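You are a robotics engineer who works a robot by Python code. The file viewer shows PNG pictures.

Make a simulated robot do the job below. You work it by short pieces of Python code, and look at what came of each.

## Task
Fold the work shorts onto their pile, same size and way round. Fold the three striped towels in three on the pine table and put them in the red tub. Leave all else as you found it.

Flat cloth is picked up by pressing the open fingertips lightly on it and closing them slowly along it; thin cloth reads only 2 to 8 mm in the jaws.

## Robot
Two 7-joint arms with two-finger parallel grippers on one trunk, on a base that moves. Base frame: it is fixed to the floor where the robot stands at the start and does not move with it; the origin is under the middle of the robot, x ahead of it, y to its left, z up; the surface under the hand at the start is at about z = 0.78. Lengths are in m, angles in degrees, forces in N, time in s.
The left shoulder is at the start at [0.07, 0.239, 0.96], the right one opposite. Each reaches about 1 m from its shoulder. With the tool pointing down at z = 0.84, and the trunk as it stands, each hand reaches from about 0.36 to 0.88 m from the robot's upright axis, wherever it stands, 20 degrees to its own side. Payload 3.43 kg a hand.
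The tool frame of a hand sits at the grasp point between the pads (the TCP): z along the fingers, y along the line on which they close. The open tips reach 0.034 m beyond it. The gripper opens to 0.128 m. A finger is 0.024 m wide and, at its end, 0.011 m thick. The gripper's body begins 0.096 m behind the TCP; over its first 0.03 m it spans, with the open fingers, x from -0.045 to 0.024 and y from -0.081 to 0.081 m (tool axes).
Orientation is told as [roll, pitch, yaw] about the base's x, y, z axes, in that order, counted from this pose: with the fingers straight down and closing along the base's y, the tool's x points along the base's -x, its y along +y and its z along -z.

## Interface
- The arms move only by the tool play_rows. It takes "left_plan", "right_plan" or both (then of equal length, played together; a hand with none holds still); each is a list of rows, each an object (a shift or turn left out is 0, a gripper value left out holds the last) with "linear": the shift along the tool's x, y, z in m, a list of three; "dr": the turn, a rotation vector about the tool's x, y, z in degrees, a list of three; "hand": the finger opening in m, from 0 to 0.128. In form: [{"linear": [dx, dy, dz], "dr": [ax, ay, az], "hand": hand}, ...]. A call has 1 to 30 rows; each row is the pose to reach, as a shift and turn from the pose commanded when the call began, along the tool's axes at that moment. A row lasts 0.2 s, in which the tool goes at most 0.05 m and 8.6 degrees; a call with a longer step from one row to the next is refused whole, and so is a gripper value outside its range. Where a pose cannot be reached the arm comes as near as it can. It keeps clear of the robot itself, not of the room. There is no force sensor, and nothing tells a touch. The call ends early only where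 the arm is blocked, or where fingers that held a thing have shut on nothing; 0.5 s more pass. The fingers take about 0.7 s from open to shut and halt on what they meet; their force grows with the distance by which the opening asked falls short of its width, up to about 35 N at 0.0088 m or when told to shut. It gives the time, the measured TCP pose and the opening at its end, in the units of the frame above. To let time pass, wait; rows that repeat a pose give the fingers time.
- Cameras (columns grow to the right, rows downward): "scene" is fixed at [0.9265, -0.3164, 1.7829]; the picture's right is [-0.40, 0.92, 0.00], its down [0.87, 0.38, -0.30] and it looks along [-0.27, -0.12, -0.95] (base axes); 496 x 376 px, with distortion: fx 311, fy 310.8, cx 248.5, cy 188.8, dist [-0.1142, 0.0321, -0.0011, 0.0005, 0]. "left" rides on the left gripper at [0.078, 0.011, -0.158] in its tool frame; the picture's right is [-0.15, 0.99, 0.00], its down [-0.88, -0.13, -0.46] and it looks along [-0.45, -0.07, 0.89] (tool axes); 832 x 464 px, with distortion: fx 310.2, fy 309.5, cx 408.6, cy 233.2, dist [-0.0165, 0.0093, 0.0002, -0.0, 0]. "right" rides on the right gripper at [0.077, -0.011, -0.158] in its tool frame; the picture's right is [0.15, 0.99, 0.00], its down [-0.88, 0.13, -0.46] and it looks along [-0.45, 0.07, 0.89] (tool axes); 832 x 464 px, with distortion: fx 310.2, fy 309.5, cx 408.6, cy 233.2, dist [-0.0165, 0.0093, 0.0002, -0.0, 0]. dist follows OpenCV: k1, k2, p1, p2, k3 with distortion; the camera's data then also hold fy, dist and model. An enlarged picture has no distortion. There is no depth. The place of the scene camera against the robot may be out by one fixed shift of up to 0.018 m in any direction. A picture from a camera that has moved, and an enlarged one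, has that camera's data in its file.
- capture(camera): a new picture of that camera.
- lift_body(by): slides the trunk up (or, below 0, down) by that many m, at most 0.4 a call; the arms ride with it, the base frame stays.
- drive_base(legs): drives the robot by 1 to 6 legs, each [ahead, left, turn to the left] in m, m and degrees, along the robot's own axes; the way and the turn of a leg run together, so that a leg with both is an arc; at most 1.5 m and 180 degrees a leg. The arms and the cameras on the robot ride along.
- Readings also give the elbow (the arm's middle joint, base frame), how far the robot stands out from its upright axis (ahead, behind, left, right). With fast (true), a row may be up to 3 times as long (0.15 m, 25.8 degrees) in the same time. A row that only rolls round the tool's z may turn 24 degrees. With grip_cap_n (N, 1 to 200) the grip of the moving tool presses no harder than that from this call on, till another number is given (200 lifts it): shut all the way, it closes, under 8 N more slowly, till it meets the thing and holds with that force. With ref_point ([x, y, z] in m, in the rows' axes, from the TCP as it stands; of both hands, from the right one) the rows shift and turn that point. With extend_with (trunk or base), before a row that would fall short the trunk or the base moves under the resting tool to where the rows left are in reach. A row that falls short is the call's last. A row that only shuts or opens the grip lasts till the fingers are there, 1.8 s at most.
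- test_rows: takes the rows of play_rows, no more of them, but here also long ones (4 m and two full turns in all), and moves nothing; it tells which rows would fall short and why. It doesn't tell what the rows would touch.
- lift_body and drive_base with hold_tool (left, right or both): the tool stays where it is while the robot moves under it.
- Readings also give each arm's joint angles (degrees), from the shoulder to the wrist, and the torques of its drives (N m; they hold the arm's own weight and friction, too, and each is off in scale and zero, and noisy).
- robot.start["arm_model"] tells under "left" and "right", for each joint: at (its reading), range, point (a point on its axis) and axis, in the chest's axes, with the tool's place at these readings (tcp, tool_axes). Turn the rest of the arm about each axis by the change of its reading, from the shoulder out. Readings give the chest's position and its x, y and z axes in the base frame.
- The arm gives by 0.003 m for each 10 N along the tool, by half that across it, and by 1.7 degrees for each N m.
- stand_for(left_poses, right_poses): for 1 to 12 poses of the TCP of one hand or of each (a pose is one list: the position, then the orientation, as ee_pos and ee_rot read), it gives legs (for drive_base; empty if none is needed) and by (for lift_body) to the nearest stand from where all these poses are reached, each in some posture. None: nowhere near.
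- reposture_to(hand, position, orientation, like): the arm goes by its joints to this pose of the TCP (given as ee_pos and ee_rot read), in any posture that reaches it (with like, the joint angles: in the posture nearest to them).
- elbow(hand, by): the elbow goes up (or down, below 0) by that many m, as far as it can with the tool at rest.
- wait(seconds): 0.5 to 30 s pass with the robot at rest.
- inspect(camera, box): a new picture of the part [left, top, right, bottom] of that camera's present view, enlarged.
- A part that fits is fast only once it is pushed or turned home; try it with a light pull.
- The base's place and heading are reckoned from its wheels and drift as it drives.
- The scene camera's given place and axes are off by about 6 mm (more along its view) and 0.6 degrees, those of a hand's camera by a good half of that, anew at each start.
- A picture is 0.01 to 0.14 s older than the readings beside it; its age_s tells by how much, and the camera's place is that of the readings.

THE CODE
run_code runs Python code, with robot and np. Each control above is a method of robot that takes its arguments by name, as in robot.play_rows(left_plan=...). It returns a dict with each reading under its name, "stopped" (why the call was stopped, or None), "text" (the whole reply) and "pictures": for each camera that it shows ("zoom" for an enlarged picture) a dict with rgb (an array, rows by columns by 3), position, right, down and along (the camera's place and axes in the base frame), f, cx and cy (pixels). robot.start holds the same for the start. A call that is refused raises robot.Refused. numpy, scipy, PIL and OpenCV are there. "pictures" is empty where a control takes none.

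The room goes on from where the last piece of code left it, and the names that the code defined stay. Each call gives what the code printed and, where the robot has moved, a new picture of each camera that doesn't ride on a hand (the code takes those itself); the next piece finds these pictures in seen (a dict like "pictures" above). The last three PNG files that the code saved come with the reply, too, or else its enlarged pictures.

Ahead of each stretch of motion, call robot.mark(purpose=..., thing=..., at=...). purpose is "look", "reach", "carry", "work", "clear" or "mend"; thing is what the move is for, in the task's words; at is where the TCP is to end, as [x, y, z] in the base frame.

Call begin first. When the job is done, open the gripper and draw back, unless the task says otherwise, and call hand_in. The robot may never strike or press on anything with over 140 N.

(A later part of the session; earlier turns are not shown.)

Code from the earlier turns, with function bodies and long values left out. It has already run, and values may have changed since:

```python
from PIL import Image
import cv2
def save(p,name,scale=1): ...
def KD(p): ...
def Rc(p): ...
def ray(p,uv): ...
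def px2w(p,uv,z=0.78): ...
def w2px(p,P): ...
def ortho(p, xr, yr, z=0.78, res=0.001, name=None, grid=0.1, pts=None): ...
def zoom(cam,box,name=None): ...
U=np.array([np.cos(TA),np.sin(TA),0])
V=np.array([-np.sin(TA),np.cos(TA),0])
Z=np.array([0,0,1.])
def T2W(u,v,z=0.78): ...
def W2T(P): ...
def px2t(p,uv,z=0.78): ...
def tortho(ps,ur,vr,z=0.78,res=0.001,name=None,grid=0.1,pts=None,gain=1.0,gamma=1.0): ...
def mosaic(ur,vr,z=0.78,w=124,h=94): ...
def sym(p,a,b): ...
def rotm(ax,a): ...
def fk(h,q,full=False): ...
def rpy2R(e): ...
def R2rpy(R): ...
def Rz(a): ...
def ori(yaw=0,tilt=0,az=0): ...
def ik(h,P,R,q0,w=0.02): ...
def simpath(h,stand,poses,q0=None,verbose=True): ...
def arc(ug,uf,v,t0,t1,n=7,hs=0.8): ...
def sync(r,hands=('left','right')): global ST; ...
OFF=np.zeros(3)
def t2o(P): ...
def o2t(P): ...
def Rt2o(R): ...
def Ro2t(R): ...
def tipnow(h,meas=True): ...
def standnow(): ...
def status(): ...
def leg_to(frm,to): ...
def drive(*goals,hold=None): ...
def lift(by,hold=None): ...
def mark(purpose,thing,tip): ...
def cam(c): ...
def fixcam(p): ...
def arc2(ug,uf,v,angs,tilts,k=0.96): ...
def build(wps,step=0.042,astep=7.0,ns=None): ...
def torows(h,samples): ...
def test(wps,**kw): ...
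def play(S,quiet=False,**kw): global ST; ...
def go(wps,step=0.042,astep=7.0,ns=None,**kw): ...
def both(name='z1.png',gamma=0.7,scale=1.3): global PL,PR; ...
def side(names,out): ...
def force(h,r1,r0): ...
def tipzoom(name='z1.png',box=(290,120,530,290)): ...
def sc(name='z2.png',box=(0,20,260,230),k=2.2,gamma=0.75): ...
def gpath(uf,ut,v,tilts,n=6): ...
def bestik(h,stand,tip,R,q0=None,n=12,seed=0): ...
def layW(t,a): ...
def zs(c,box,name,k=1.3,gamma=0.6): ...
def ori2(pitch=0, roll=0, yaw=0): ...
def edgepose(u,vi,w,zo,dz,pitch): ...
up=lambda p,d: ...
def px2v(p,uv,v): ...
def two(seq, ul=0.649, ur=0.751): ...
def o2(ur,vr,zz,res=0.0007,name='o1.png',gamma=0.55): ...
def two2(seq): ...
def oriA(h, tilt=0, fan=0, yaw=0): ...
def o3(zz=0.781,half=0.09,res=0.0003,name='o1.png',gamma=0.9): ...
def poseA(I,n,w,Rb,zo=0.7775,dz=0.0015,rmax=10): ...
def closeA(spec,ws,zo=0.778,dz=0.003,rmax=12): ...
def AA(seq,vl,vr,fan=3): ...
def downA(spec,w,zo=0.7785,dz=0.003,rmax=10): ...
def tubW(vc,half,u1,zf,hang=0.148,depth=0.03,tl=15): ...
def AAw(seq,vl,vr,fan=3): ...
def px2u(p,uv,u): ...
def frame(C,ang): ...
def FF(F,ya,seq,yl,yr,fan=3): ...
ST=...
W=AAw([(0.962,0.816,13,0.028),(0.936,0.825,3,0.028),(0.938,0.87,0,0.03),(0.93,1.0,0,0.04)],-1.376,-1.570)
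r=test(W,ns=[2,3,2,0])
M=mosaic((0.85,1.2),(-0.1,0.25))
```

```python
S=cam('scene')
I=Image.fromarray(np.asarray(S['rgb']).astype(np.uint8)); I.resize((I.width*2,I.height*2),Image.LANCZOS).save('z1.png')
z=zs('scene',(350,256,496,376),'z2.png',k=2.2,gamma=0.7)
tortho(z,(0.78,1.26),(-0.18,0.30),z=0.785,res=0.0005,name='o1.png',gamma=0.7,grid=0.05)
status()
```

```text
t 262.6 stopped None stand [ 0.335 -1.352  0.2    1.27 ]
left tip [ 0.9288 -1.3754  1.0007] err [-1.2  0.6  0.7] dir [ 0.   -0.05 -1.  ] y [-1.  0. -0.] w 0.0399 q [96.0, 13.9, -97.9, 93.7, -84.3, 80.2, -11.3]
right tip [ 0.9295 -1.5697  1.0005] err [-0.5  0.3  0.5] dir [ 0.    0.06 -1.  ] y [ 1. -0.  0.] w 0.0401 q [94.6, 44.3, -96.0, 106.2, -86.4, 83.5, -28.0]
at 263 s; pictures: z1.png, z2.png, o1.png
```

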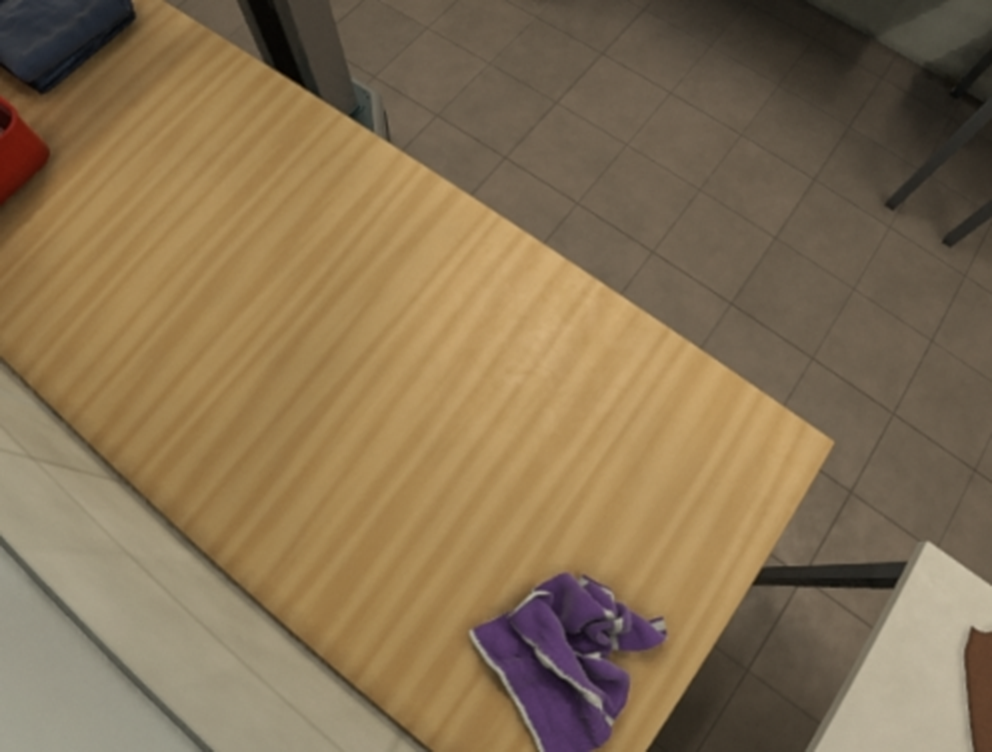

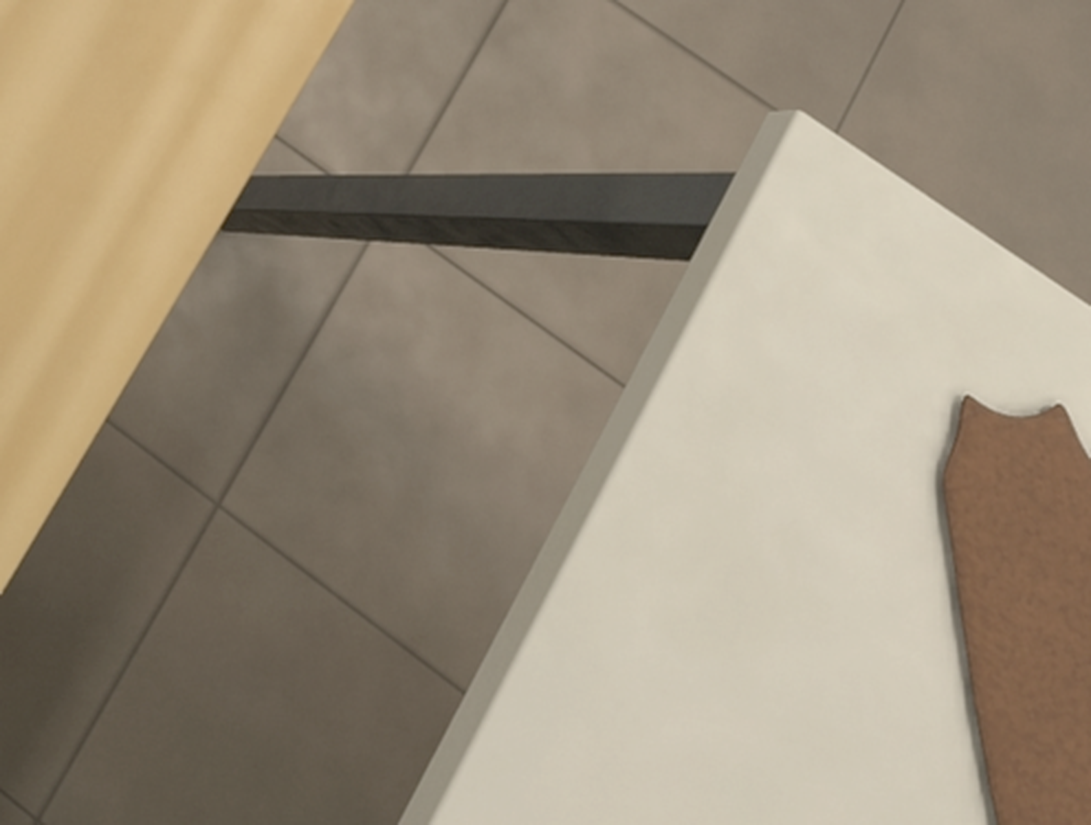

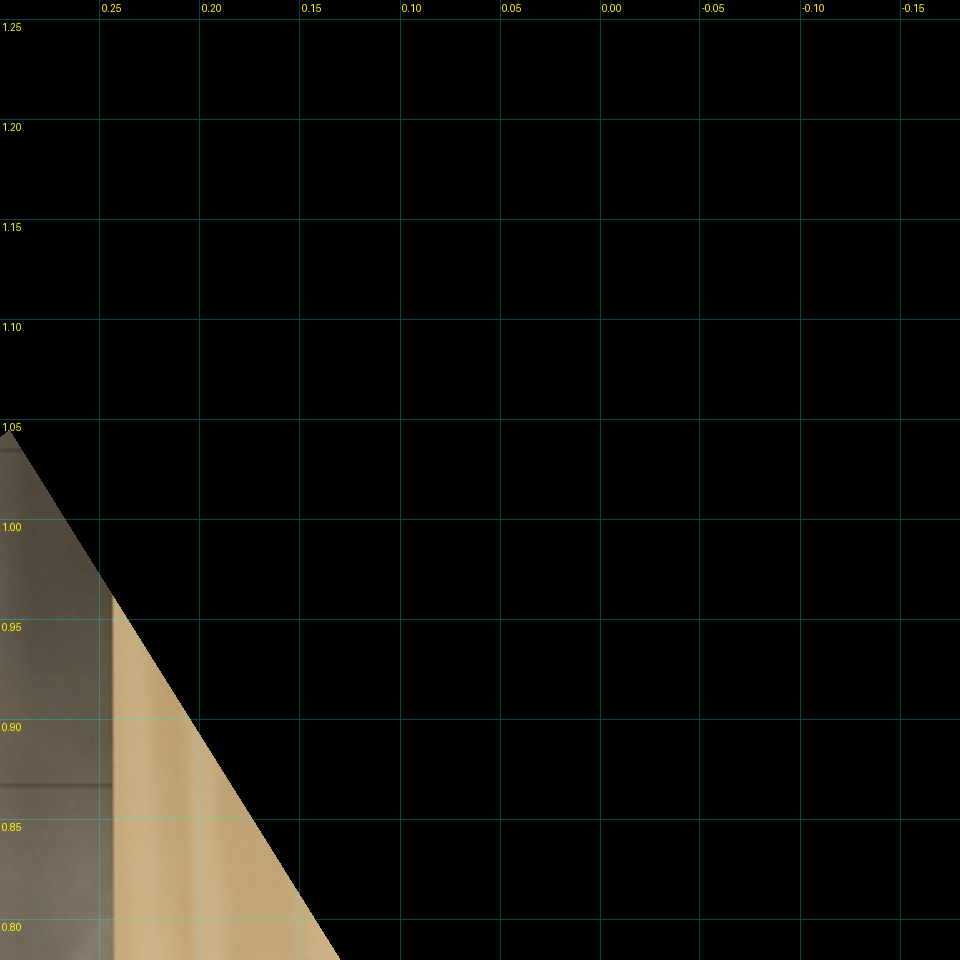

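```python
z=zs('scene',(215,276,347,376),'z2.png',k=2.2,gamma=0.7)
tortho(z,(0.78,1.26),(-0.18,0.30),z=0.785,res=0.0005,name='o1.png',gamma=0.7,grid=0.05)
```

```text
at 263 s; pictures: z2.png, o1.png
```

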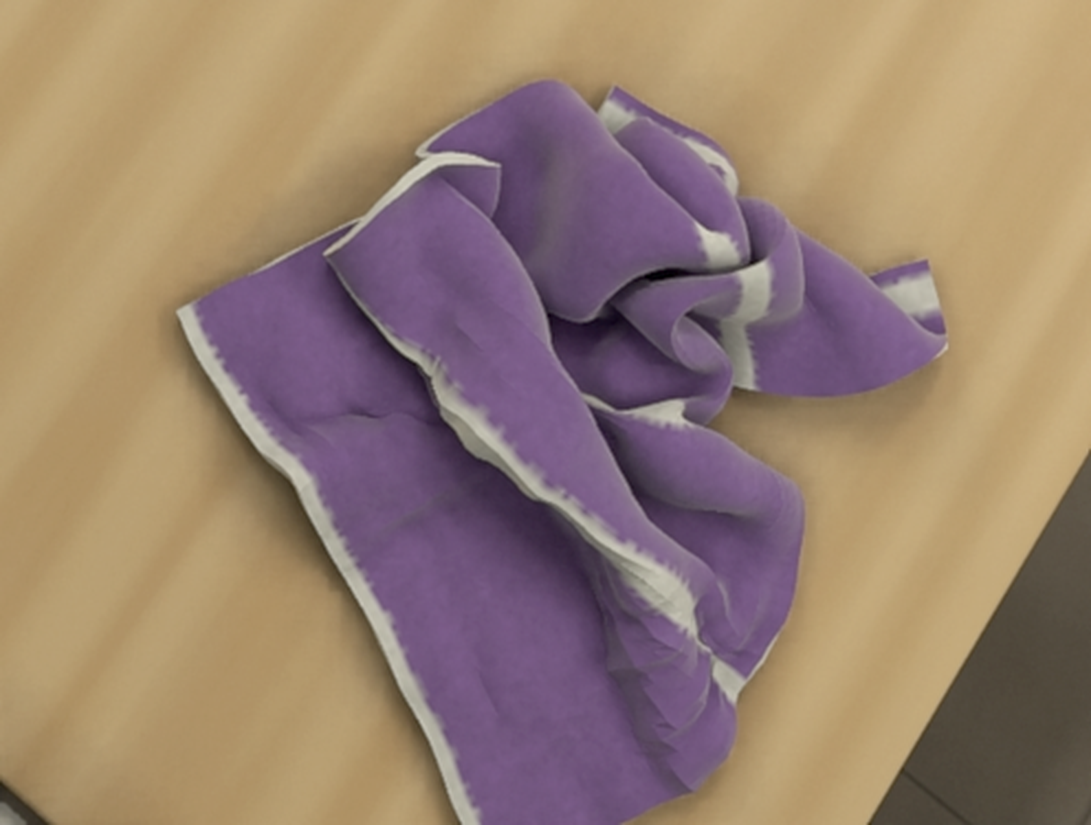

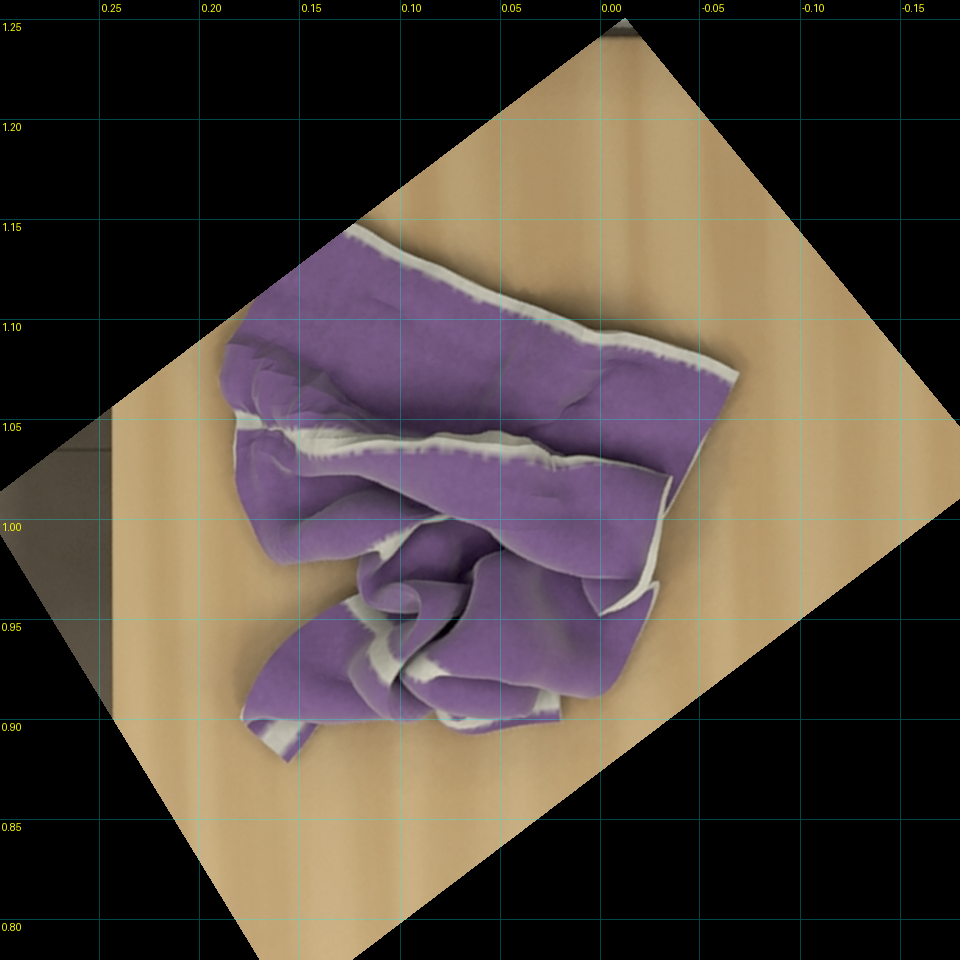

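```python
print({k:v for k,v in ST.items() if k not in ('text','pictures') and 'joint' not in k})
z=zs('scene',(90,0,222,100),'z2.png',k=2.2,gamma=0.55)
print(z['rgb'].shape)
n=np.array([0.93,-0.37]); 
IL=np.array([1.153,0.127])-0.026*n; IR=np.array([1.080,-0.051])-0.026*n
for st in [(0.38,-0.18,0,1.15),(0.40,-0.18,0,1.2),(0.42,-0.19,0,1.2),(0.42,-0.19,0,1.27)]:
    print(st)
    for h,I in [('left',IL),('right',IR)]:
        Rb=oriA(h,0,4,-22)
        p=poseA(I,n,0.033,Rb,0.7785,0.0022,7); p2=poseA(I,n,0.006,Rb,0.7785,0.0022,7)
        simpath(h,st,[(p[0],p[1]),(p2[0],p2[1])],q0=np.array(ST[h+'_joint angles']))
```

```text
{'stopped': None, 'time': 262.6, 'left_ee_pos': [0.5468, -1.562, 1.0347], 'left_ee_rot': [-0.1, 3.0, 76.3], 'left_gripper_width': 0.0399, 'left_elbow': [0.526, -1.212, 1.31], 'right_ee_pos': [0.5009, -1.7546, 1.0344], 'right_ee_rot': [0.1, 3.2, -103.8], 'right_gripper_width': 0.0401, 'right_elbow': [0.244, -1.994, 1.293], 'trunk travel left (down, up)': [-0.75, 0.19], 'robot x, y, heading': [-0.0251, -1.4018, -13.4], 'stands out': [0.66, 0.3, 0.38, 0.59], 'chest position': [-0.0191, -1.4033, 1.2696], 'chest axes': [[0.9729, -0.2313, -0.0047], [0.2313, 0.9729, 0.001], [0.0043, -0.0021, 1.0]]}
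(375, 496, 3)
(0.38, -0.18, 0, 1.15)
left [1.14 0.13 0.78] q [ 84.  26. -96.  45. -84.  84. -93.] err 0.000 0.0 mg 31 elbow [0.84 0.22 1.11] wrist [1.17 0.14 1.05]
left [1.13 0.14 0.78] q [ 84.  26. -97.  44. -83.  87. -93.] err 0.000 0.0 mg 28 elbow [0.84 0.22 1.11] wrist [1.17 0.14 1.05]
right [ 1.07 -0.05  0.78] q [ 83.  -8. -95.  47. -88.  79. -14.] err 0.000 0.0 mg 15 elbow [ 0.86 -0.33  1.1 ] wrist [ 1.08 -0.07  1.05]
right [ 1.06 -0.04  0.78] q [ 82.  -8. -94.  46. -85.  80. -14.] err 0.000 0.0 mg 15 elbow [ 0.86 -0.33  1.09] wrist [ 1.08 -0.07  1.05]
(0.4, -0.18, 0, 1.2)
left [1.14 0.13 0.78] q [ 80.  28. -95.  50. -87.  81. -90.] err 0.000 0.0 mg 34 elbow [0.85 0.24 1.13] wrist [1.17 0.14 1.05]
left [1.13 0.14 0.78] q [ 80.  28. -96.  49. -86.  83. -90.] err 0.000 0.0 mg 32 elbow [0.85 0.23 1.13] wrist [1.17 0.14 1.05]
right [ 1.07 -0.05  0.78] q [ 78.  -7. -95.  50. -92.  77. -11.] err 0.000 0.0 mg 16 elbow [ 0.88 -0.34  1.11] wrist [ 1.08 -0.07  1.05]
right [ 1.06 -0.04  0.78] q [ 78.  -7. -94.  50. -90.  77. -11.] err 0.000 0.0 mg 16 elbow [ 0.88 -0.33  1.11] wrist [ 1.08 -0.07  1.05]
(0.42, -0.19, 0, 1.2)
left [1.14 0.13 0.78] q [ 80.  32. -95.  58. -87.  80. -87.] err 0.000 0.0 mg 35 elbow [0.86 0.25 1.13] wrist [1.17 0.14 1.05]
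left [1.13 0.14 0.78] q [ 80.  32. -96.  57. -87.  83. -87.] err 0.000 0.0 mg 32 elbow [0.86 0.25 1.13] wrist [1.17 0.14 1.05]
right [ 1.07 -0.05  0.78] q [ 78.  -6. -96.  55. -93.  76.  -6.] err 0.000 0.0 mg 17 elbow [ 0.9  -0.35  1.11] wrist [ 1.08 -0.07  1.05]
right [ 1.06 -0.04  0.78] q [ 78.  -6. -95.  55. -90.  77.  -7.] err 0.000 0.0 mg 17 elbow [ 0.9  -0.35  1.11] wrist [ 1.08 -0.07  1.05]
(0.42, -0.19, 0, 1.27)
left [1.14 0.13 0.78] q [ 73.  29. -93.  50. -90.  76. -91.] err 0.000 0.0 mg 39 elbow [0.86 0.23 1.16] wrist [1.17 0.14 1.05]
left [1.13 0.14 0.78] q [ 73.  29. -93.  49. -90.  79. -91.] err 0.000 0.0 mg 36 elbow [0.86 0.23 1.15] wrist [1.17 0.14 1.05]
right [ 1.07 -0.05  0.78] q [ 71.  -9. -95.  48. -98.  73. -11.] err 0.000 0.0 mg 14 elbow [ 0.88 -0.33  1.14] wrist [ 1.08 -0.07  1.05]
right [ 1.06 -0.04  0.78] q [ 71.  -9. -94.  47. -95.  74. -12.] err 0.000 0.0 mg 14 elbow [ 0.88 -0.33  1.13] wrist [ 1.08 -0.07  1.05]
at 263 s; pictures: z2.png
```

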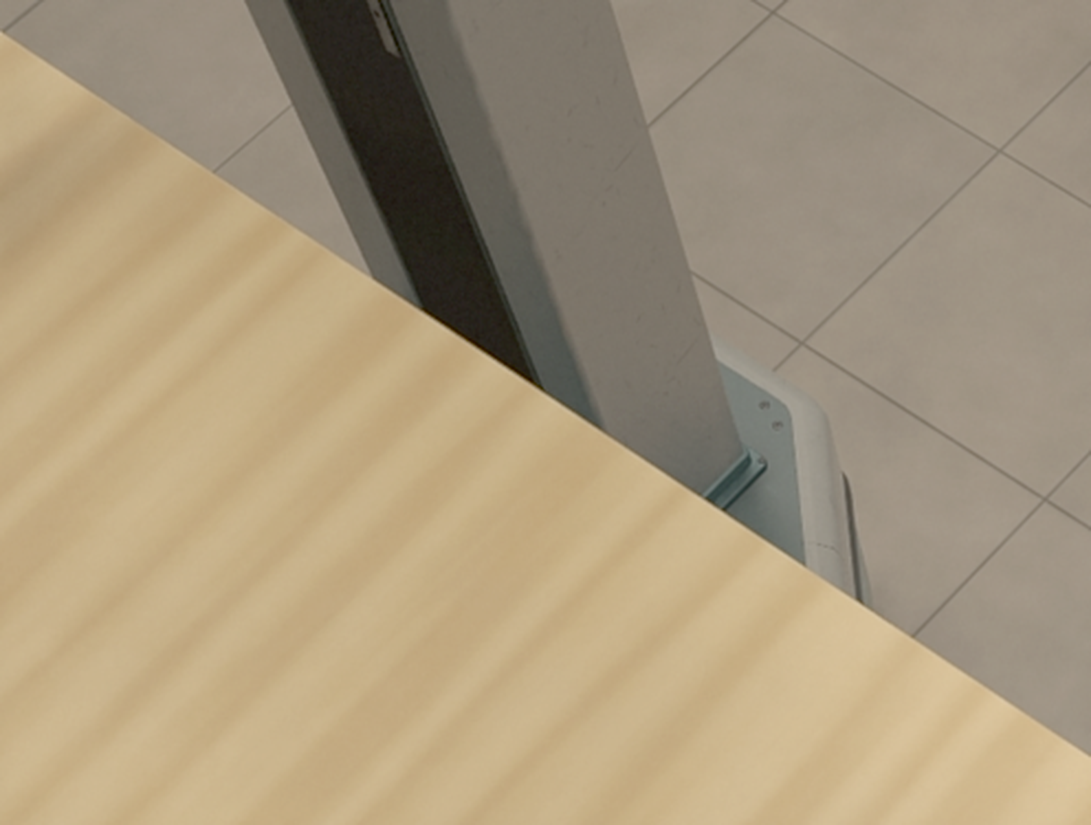

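```python
for uv in [(350,0),(480,345),(287,0),(420,305),(455,0+40),(600,425)]:
    print(uv,px2v(z,np.array(uv)/2.2,-1.352).round(3))
for uv in [(690,270),(740,450)]:
    print(uv,px2v(z,np.array(uv)/2.2,-1.352+0.08).round(3))
for uv in [(480,100),(600,425)]:
    print(uv,px2v(z,np.array(uv)/2.2,-1.352+0.08).round(3))
for uv in [(245,0),(372,278)]:
    print(uv,px2v(z,np.array(uv)/2.2,-1.352-0.08).round(3))
```

```text
(350, 0) [[ 0.269 -1.352  0.684]]
(480, 345) [[ 0.28  -1.352  0.412]]
(287, 0) [[ 0.31  -1.352  0.711]]
(420, 305) [[ 0.312 -1.352  0.475]]
(455, 40) [[ 0.208 -1.352  0.614]]
(600, 425) [[ 0.207 -1.352  0.268]]
(690, 270) [[ 0.135 -1.272  0.414]]
(740, 450) [[ 0.139 -1.272  0.233]]
(480, 100) [[ 0.254 -1.272  0.644]]
(600, 425) [[ 0.256 -1.272  0.364]]
(245, 0) [[ 0.295 -1.432  0.661]]
(372, 278) [[ 0.297 -1.432  0.439]]
at 263 s; pictures: none, as the robot has not moved
```

```python
mark('reach','purple striped towel',(1.06,-0.045,0.80))
drive((0.42,-0.19,0.0))
W={'left':[((1.07,0.05,0.96),oriA('left',3,4,-14),0.033),((1.10,0.125,0.88),oriA('left',3,4,-22),0.033)],
   'right':[((1.02,-0.17,0.96),oriA('right',3,4,-14),0.033),((1.04,-0.075,0.88),oriA('right',3,4,-22),0.033)]}
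r=test(W)
both()
sc(box=(150,120,420,376))
```

```text
t 268.8 stopped None stand [ 0.418 -0.187  0.4    1.27 ]
left tip [ 1.0103 -0.2111  1.0007] err [0. 0. 0.] dir [ 0.   -0.05 -1.  ] y [-1.  0. -0.] w 0.0399 q [96.0, 13.8, -97.9, 93.7, -84.3, 80.2, -11.3]
right tip [ 1.0113 -0.4047  1.0005] err [0. 0. 0.] dir [ 0.    0.06 -1.  ] y [ 1. -0.  0.] w 0.0401 q [94.6, 44.3, -96.0, 106.2, -86.4, 83.5, -28.0]
10 rows; every row is in reach
at 269 s; pictures: scene, z1.png, z2.png
```

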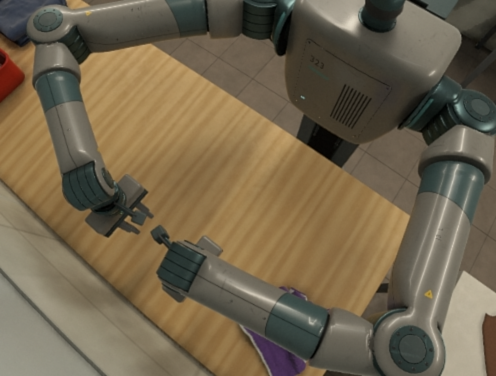

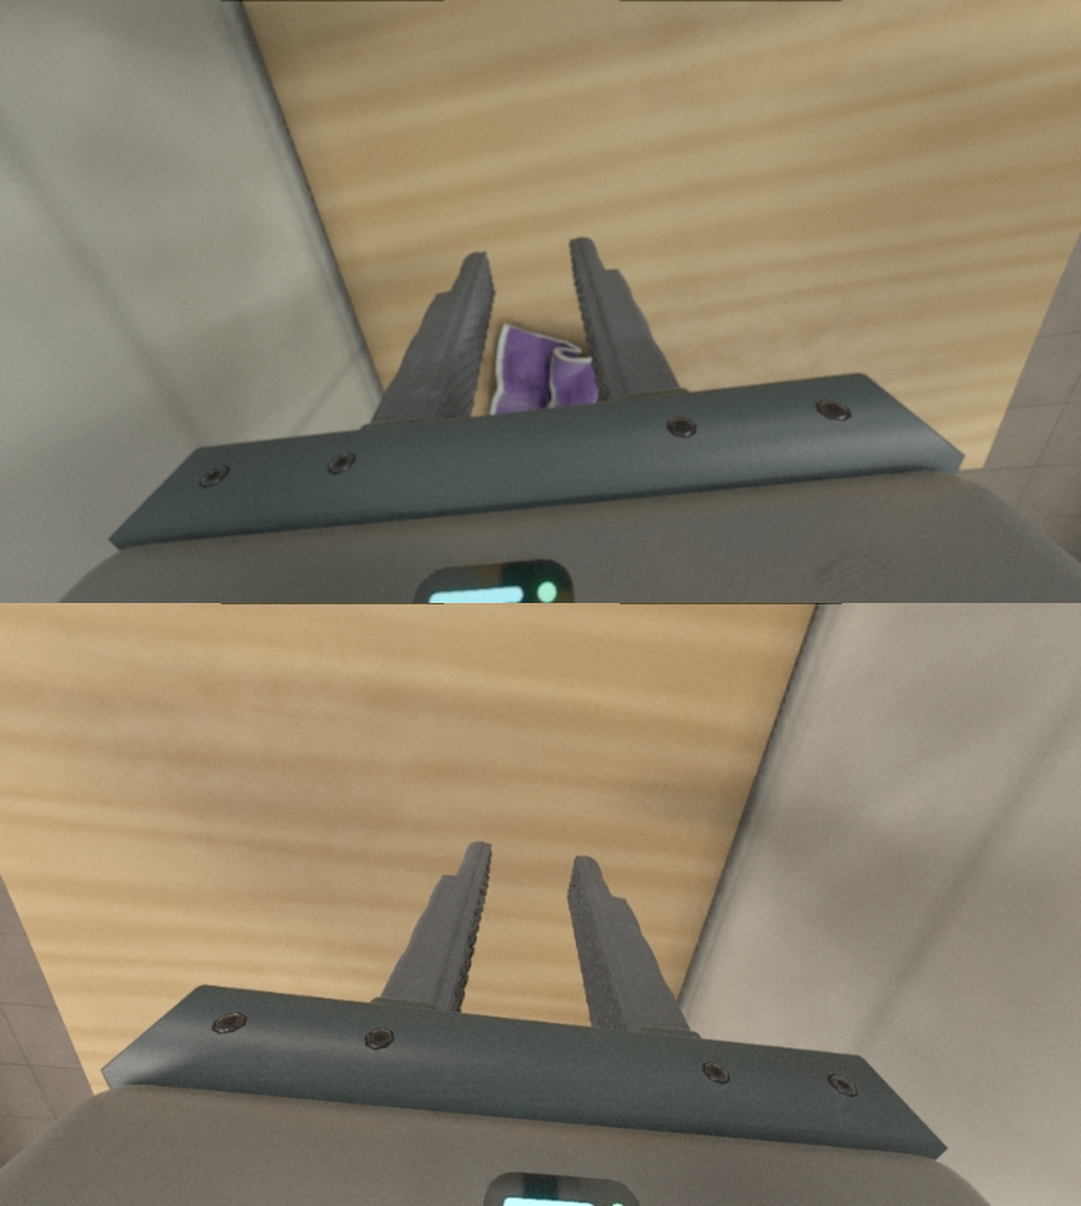

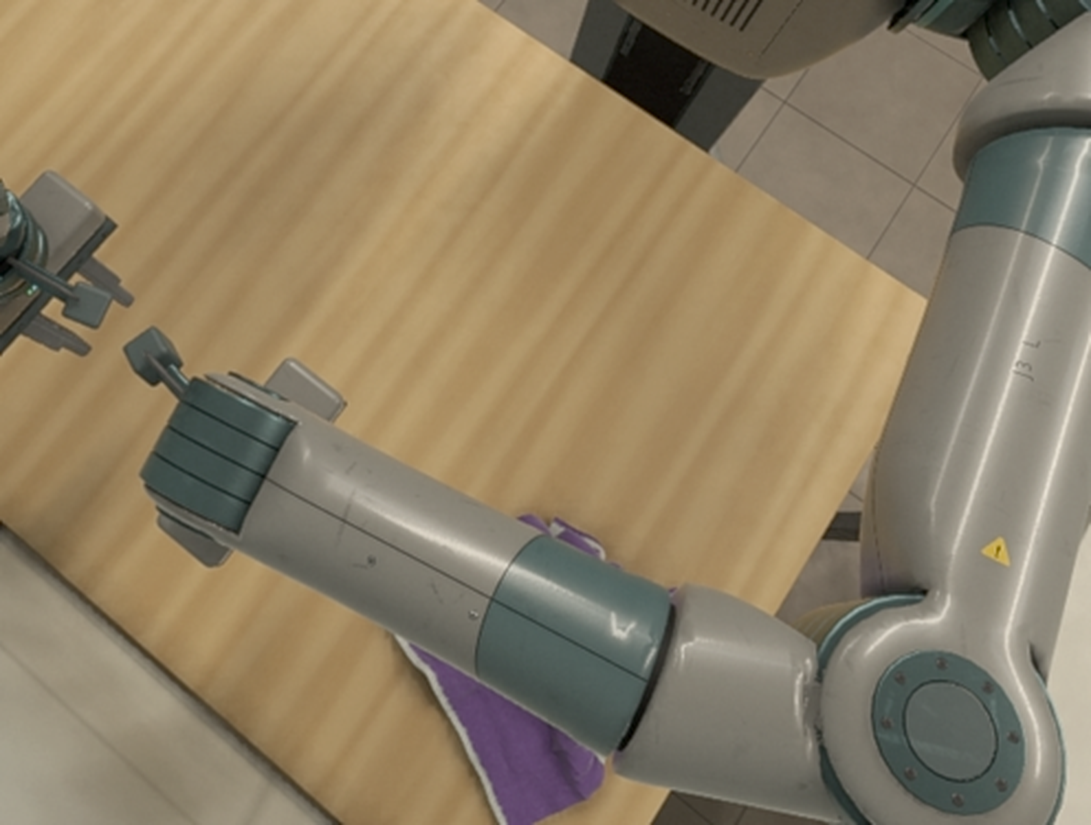

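```python
mark('reach','purple striped towel',(1.10,0.125,0.88))
go(W)
both()
o2((0.9,1.3),(-0.17,0.27),0.781,res=0.0007,gamma=0.7)
```

```text
t 272.1 stopped None stand [ 0.418 -0.186  0.4    1.266]
left tip [1.1006 0.1261 0.8791] err [ 0.6  1.1 -0.9] dir [ 0.02 -0.09 -1.  ] y [-0.93  0.37 -0.05] w 0.0338 q [85.3, 43.7, -100.2, 82.5, -88.7, 71.9, -73.8]
right tip [ 1.0409 -0.0742  0.8791] err [ 0.9  0.8 -0.9] dir [ 0.07  0.05 -1.  ] y [ 0.93 -0.37  0.05] w 0.034 q [84.0, 1.9, -99.6, 78.6, -98.0, 75.6, 10.5]
at 272 s; pictures: scene, a.png, b.png, o1.png
```

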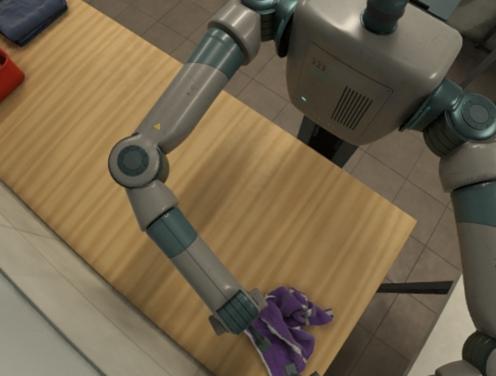

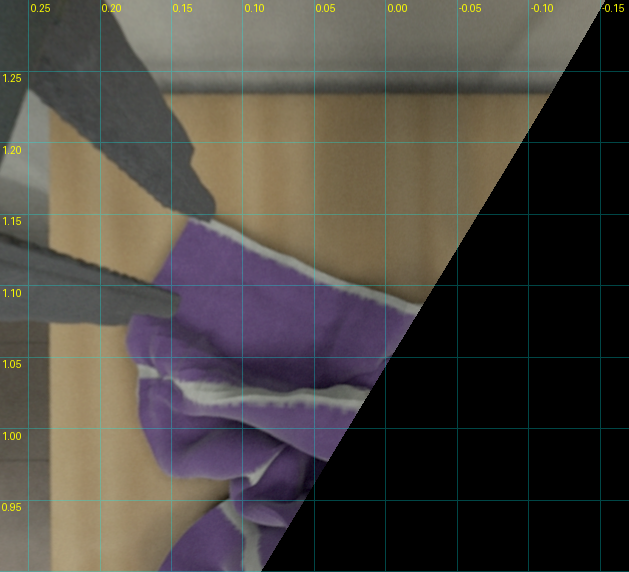

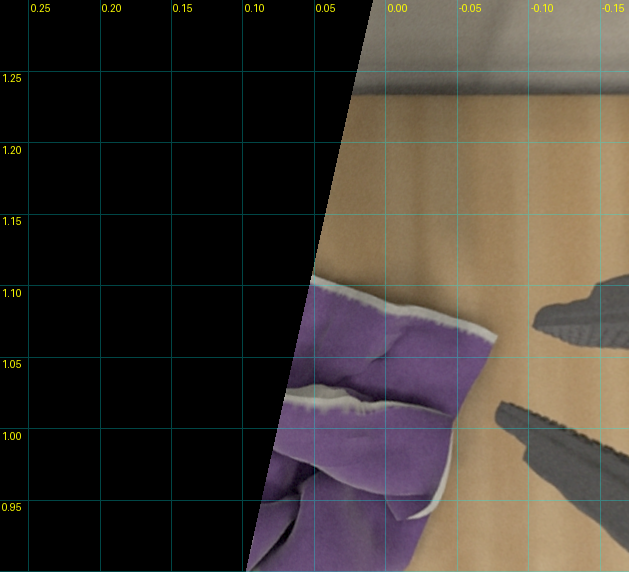

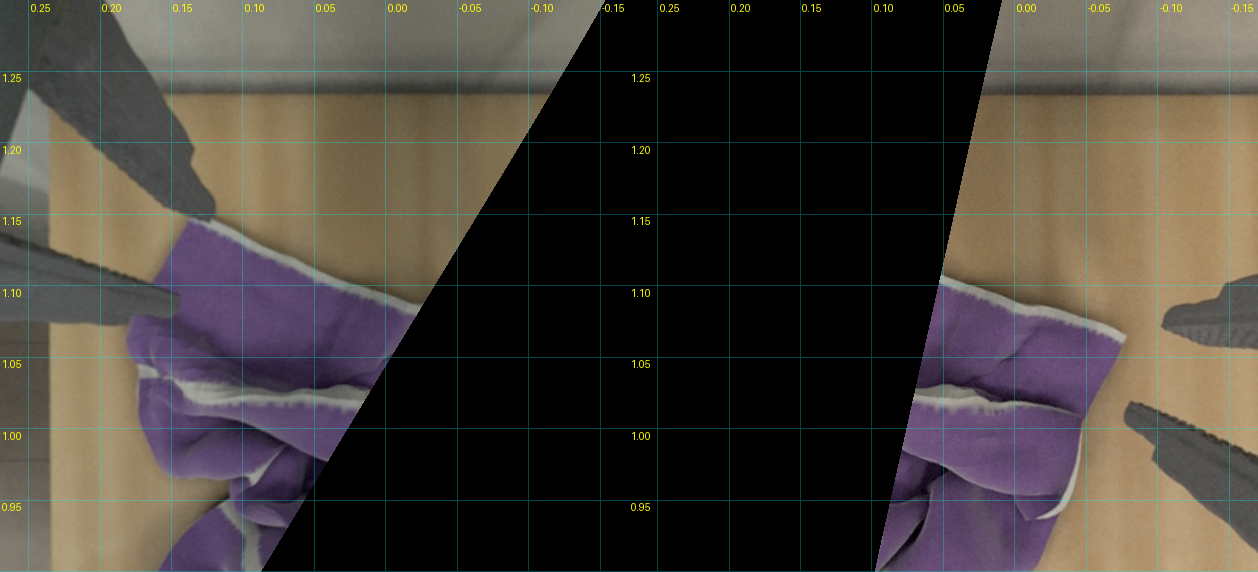

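```python
OFF[:2]+=np.array([-0.009,-0.010])
both()
zl=zs('left',(260,120,520,300),'a.png',k=1.0,gamma=0.7); zr=zs('right',(300,100,560,280),'b.png',k=1.0,gamma=0.7)
side(['a.png','b.png'],'z2.png')
both()
import shutil; shutil.copy('z1.png','z3.png')
```

```text
at 272 s; pictures: z2.png, z1.png, z3.png
```

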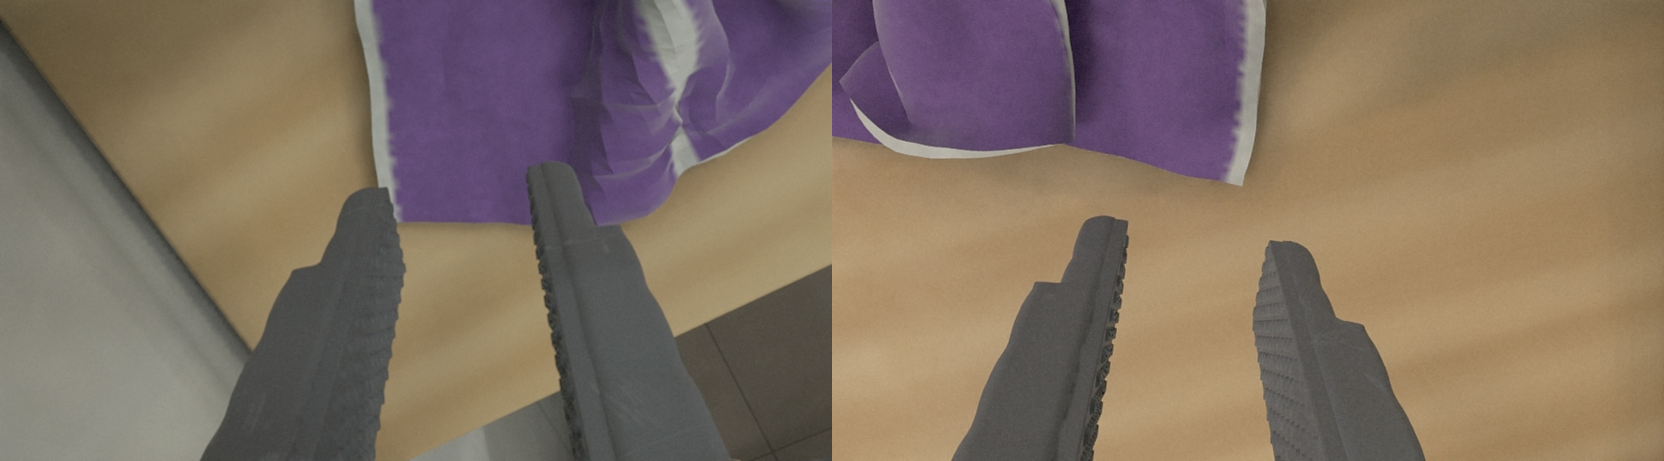

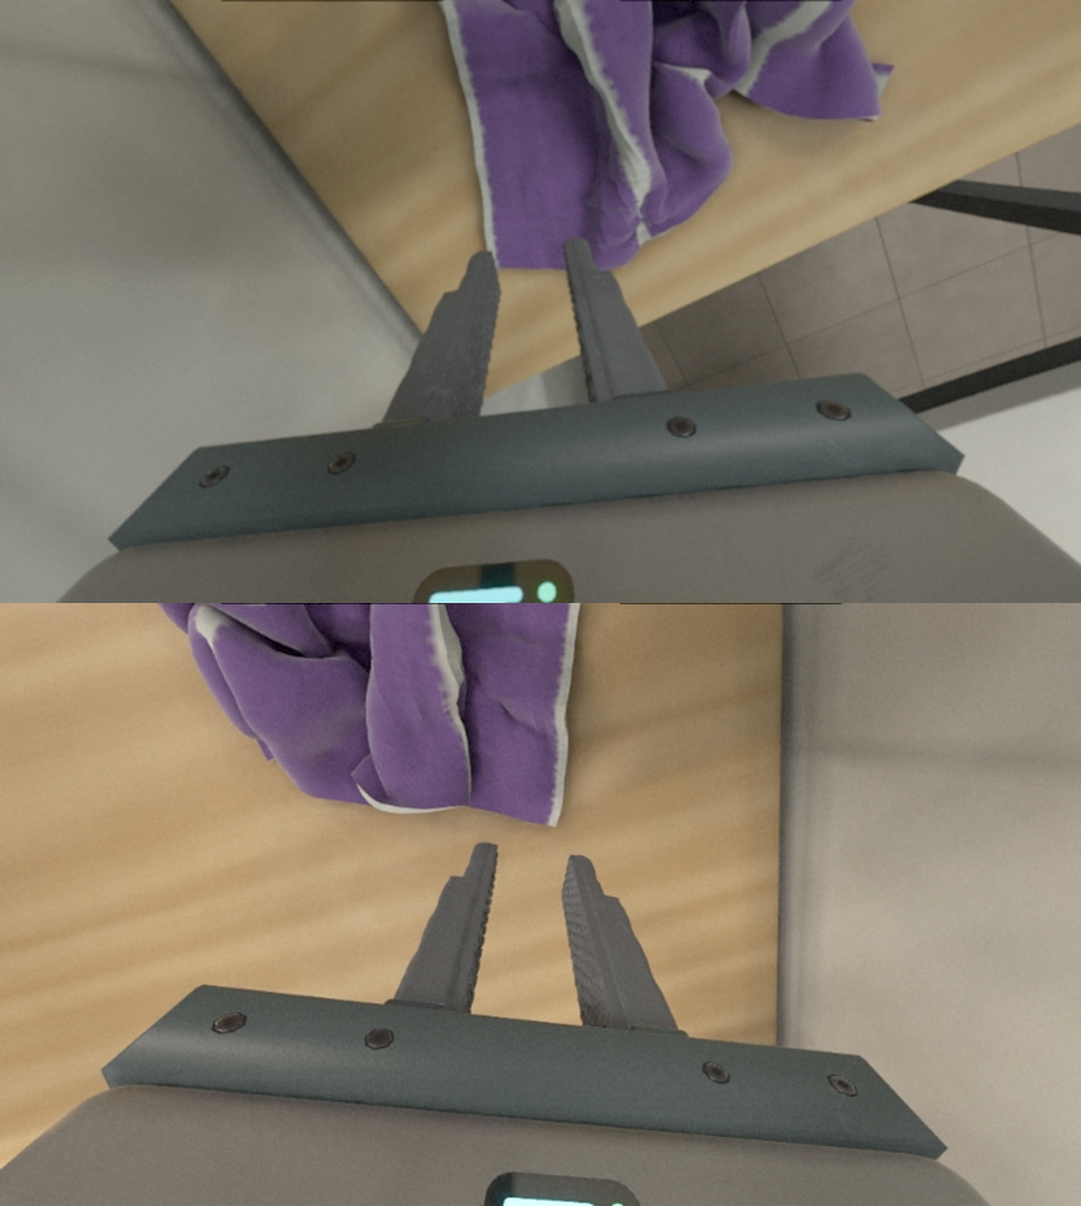

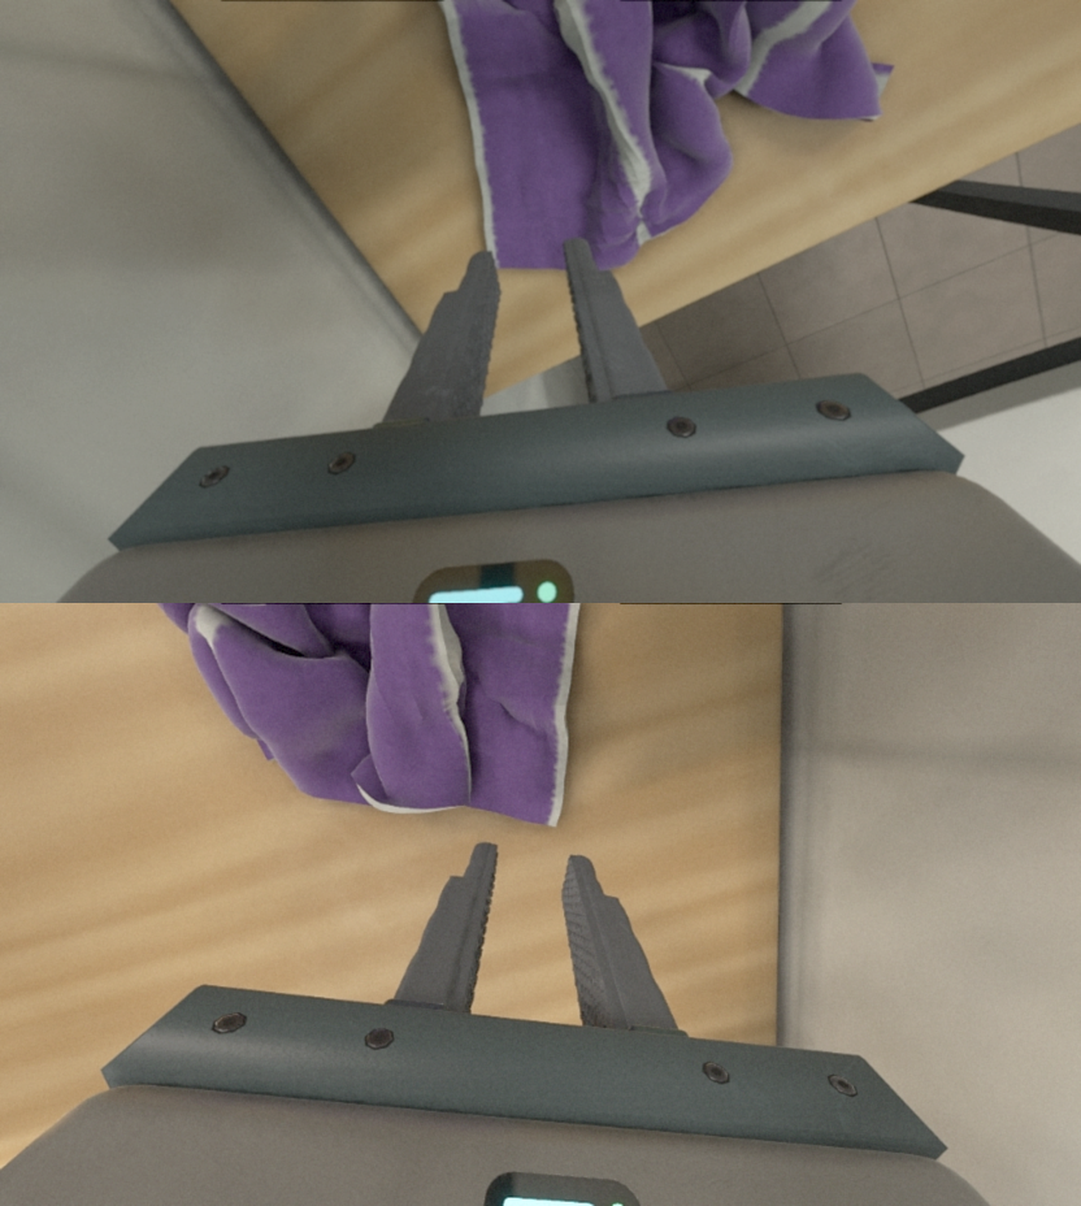

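```python
for uv in [(385,222),(375,170),(367,70),(357,0),(520,225)]: print('L',px2t(zl,np.array(uv),0.782).round(4))
for uv in [(1243-832,185),(1256-832,120),(1262-832,50),(1075-832,145)]: print('R',px2t(zr,np.array(uv),0.782).round(4))
def unit(a): return np.array([np.cos(np.radians(a)),np.sin(np.radians(a))])
CL=px2t(zl,np.array((385,222)),0.782).ravel()[:2]; CR=px2t(zr,np.array((411,185)),0.782).ravel()[:2]
nL=unit(-27); nR=unit(-23)
IL=CL-0.017*unit(63)-0.026*nL; IR=CR+0.017*unit(67)-0.026*nR
print(CL,CR,IL,IR,np.linalg.norm(IL-IR))
spec={'left':(IL,nL,oriA('left',0,5,-27)),'right':(IR,nR,oriA('right',0,5,-23))}
D=downA(spec,0.033,zo=0.7785,dz=0.0022)
# clearances
def hull(p,R):
    P=p-0.034*R[:,2]; pts=[P+R@np.array([x,y,zz]) for x in(-0.045,0.024) for y in (-0.081,0.081) for zz in (-0.096,-0.126)]
    return np.array(pts),P+R@np.array([0.078,0,-0.158])
for W_ in [D,closeA(spec,[0.027,0.02,0.013],zo=0.7785,dz=0.0022,rmax=7)]:
    hl,cl=hull(*W_['left'][-1][:2]); hr,cr=hull(*W_['right'][-1][:2]); print('max u',hl[:,0].max(),'cam gap',np.linalg.norm(cl-cr))
print(px2t(PL,np.array([270,150]),0.78))
```

```text
L [[1.1607 0.1455 0.782 ]]
L [[1.1527 0.1259 0.782 ]]
L [[1.1349 0.093  0.782 ]]
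L [[1.1248 0.071  0.782 ]]
L [[1.1148 0.1725 0.782 ]]
R [[ 1.075  -0.0683  0.782 ]]
R [[ 1.0846 -0.0461  0.782 ]]
R [[ 1.0915 -0.023   0.782 ]]
R [[ 1.0182 -0.0388  0.782 ]]
[1.16070915 0.14551302] [ 1.07504843 -0.06826114] [1.12982514 0.14216966] [ 1.05775774 -0.04245355] 0.1981904162553436
max u 1.2524226346834002 cam gap 0.07493315697873845
max u 1.2476763298383136 cam gap 0.07510869503521853
[[1.22175488 0.0463917  0.78      ]]
at 272 s; pictures: none, as the robot has not moved
```

```python
def wortho(p,u,vr,zr,res=0.002):
    zs_=np.arange(zr[1],zr[0],-res); vs=np.arange(vr[1],vr[0],-res); A,B=np.meshgrid(zs_,vs,indexing='ij')
    P=u*U+B.reshape(-1,1)*V+A.reshape(-1,1)*Z
    uv=w2px(p,P).astype(np.float32); h,w=p['rgb'].shape[:2]
    mx=uv[:,0].reshape(A.shape); my=uv[:,1].reshape(A.shape)
    im=cv2.remap(np.asarray(p['rgb']).astype(np.float32).mean(2),mx,my,cv2.INTER_CUBIC)
    front=((P-p['position'])@np.array(p['along'])).reshape(A.shape)>0
    m=(mx>1)&(mx<w-2)&(my>1)&(my<h-2)&front
    g=cv2.GaussianBlur(im,(0,0),1.2); b=cv2.GaussianBlur(im,(0,0),12)
    o=np.clip(128+14*(g-b),0,255); o[~m]=0
    return o.astype(np.uint8)
S=cam('scene')
ims=[wortho(p,1.255,(-0.9,0.5),(0.72,1.25)) for p in (PL,PR,S)]
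I=Image.fromarray(np.vstack(ims)); I.resize((int(I.width*1.5),int(I.height*1.5))).save('z1.png'); print(ims[0].shape)
print(W2T(PL['position']),W2T(PR['position']),W2T(S['position']))
```

```text
(265, 700)
[1.06710092 0.08479847 1.0757    ] [1.05357738 0.00333435 1.0767    ] [ 0.97480012 -0.08959561  1.7829    ]
at 272 s; pictures: z1.png
```

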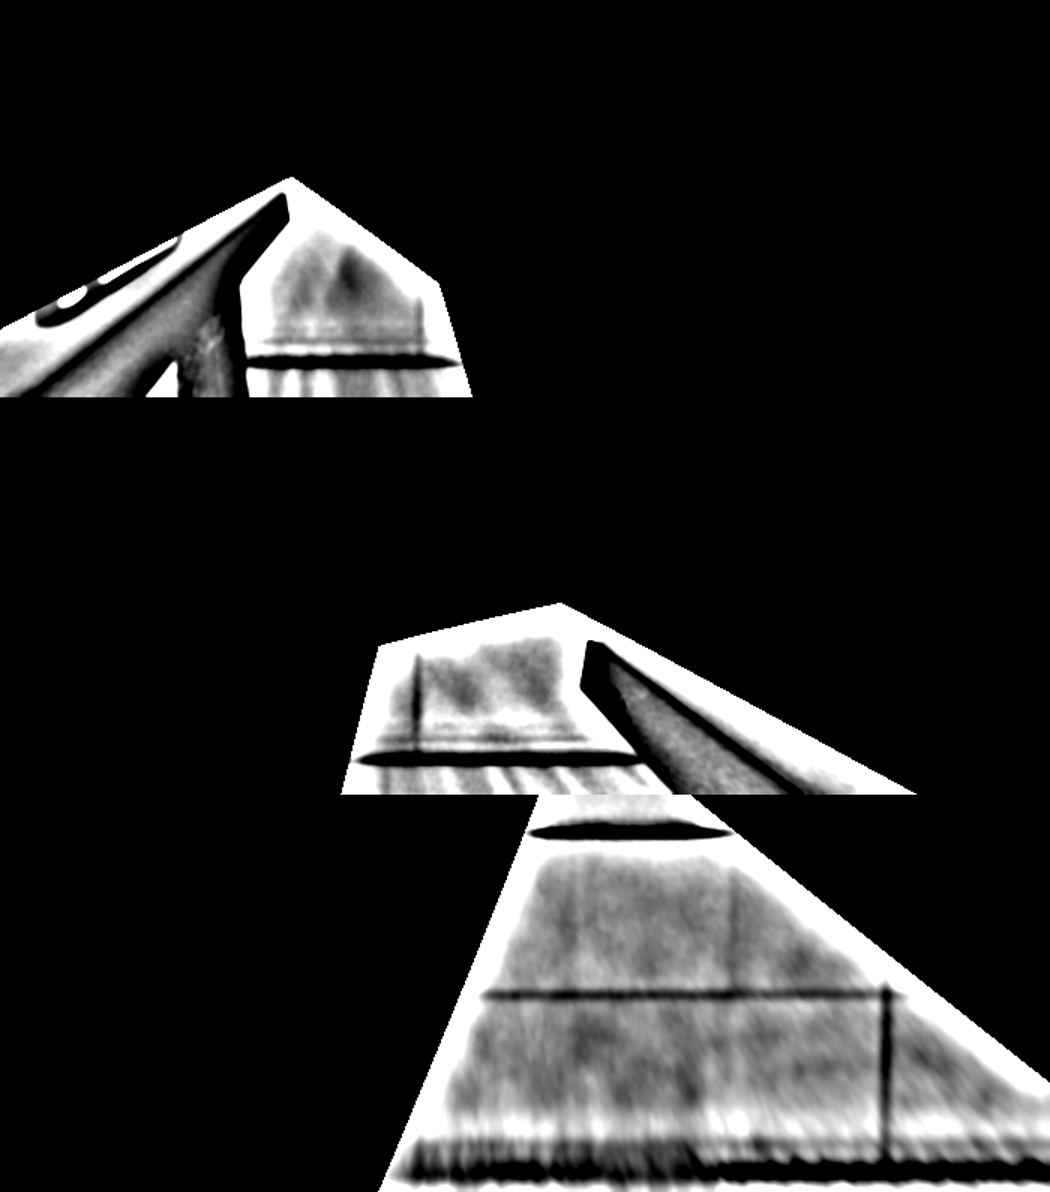

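```python
spec={'left':(IL,nL,oriA('left',0,3,-26)),'right':(IR,nR,oriA('right',0,5,-23))}
pL=poseA(IL,nL,0.033,spec['left'][2],zo=0.7835,dz=-0.003)
pR=poseA(IR,nR,0.033,spec['right'][2],zo=0.7785,dz=0.0022)
print(hull(*pL[:2])[0][:,0].max(), np.linalg.norm(hull(*pL[:2])[1]-hull(*pR[:2])[1]))
W={'left':[up(pL,0.028)],'right':[up(pR,0.03)]}
r=test(W,step=0.03)
if 'short' not in r['text']:
    mark('reach','purple striped towel',pL[0])
    go(W,step=0.03,ns=[4])
    both(); o3(0.782)
```

```text
1.2293300370083258 0.08036889324289898
3 rows; every row is in reach
t 273.5 stopped None stand [ 0.427 -0.176  0.4    1.269]
left tip [1.1452 0.1355 0.8097] err [ 0.7  0.8 -0.9] dir [ 0.06 -0.09 -0.99] y [-0.9   0.43 -0.09] w 0.0338 q [79.1, 38.4, -101.0, 70.9, -89.9, 64.6, -83.6]
right tip [ 1.0736 -0.0486  0.8094] err [ 0.7  0.3 -1.3] dir [-0.03  0.1  -0.99] y [ 0.92 -0.39 -0.06] w 0.034 q [76.4, -2.5, -98.5, 60.7, -94.4, 71.6, -2.2]
at 274 s; pictures: scene, a.png, b.png, o1.png
```

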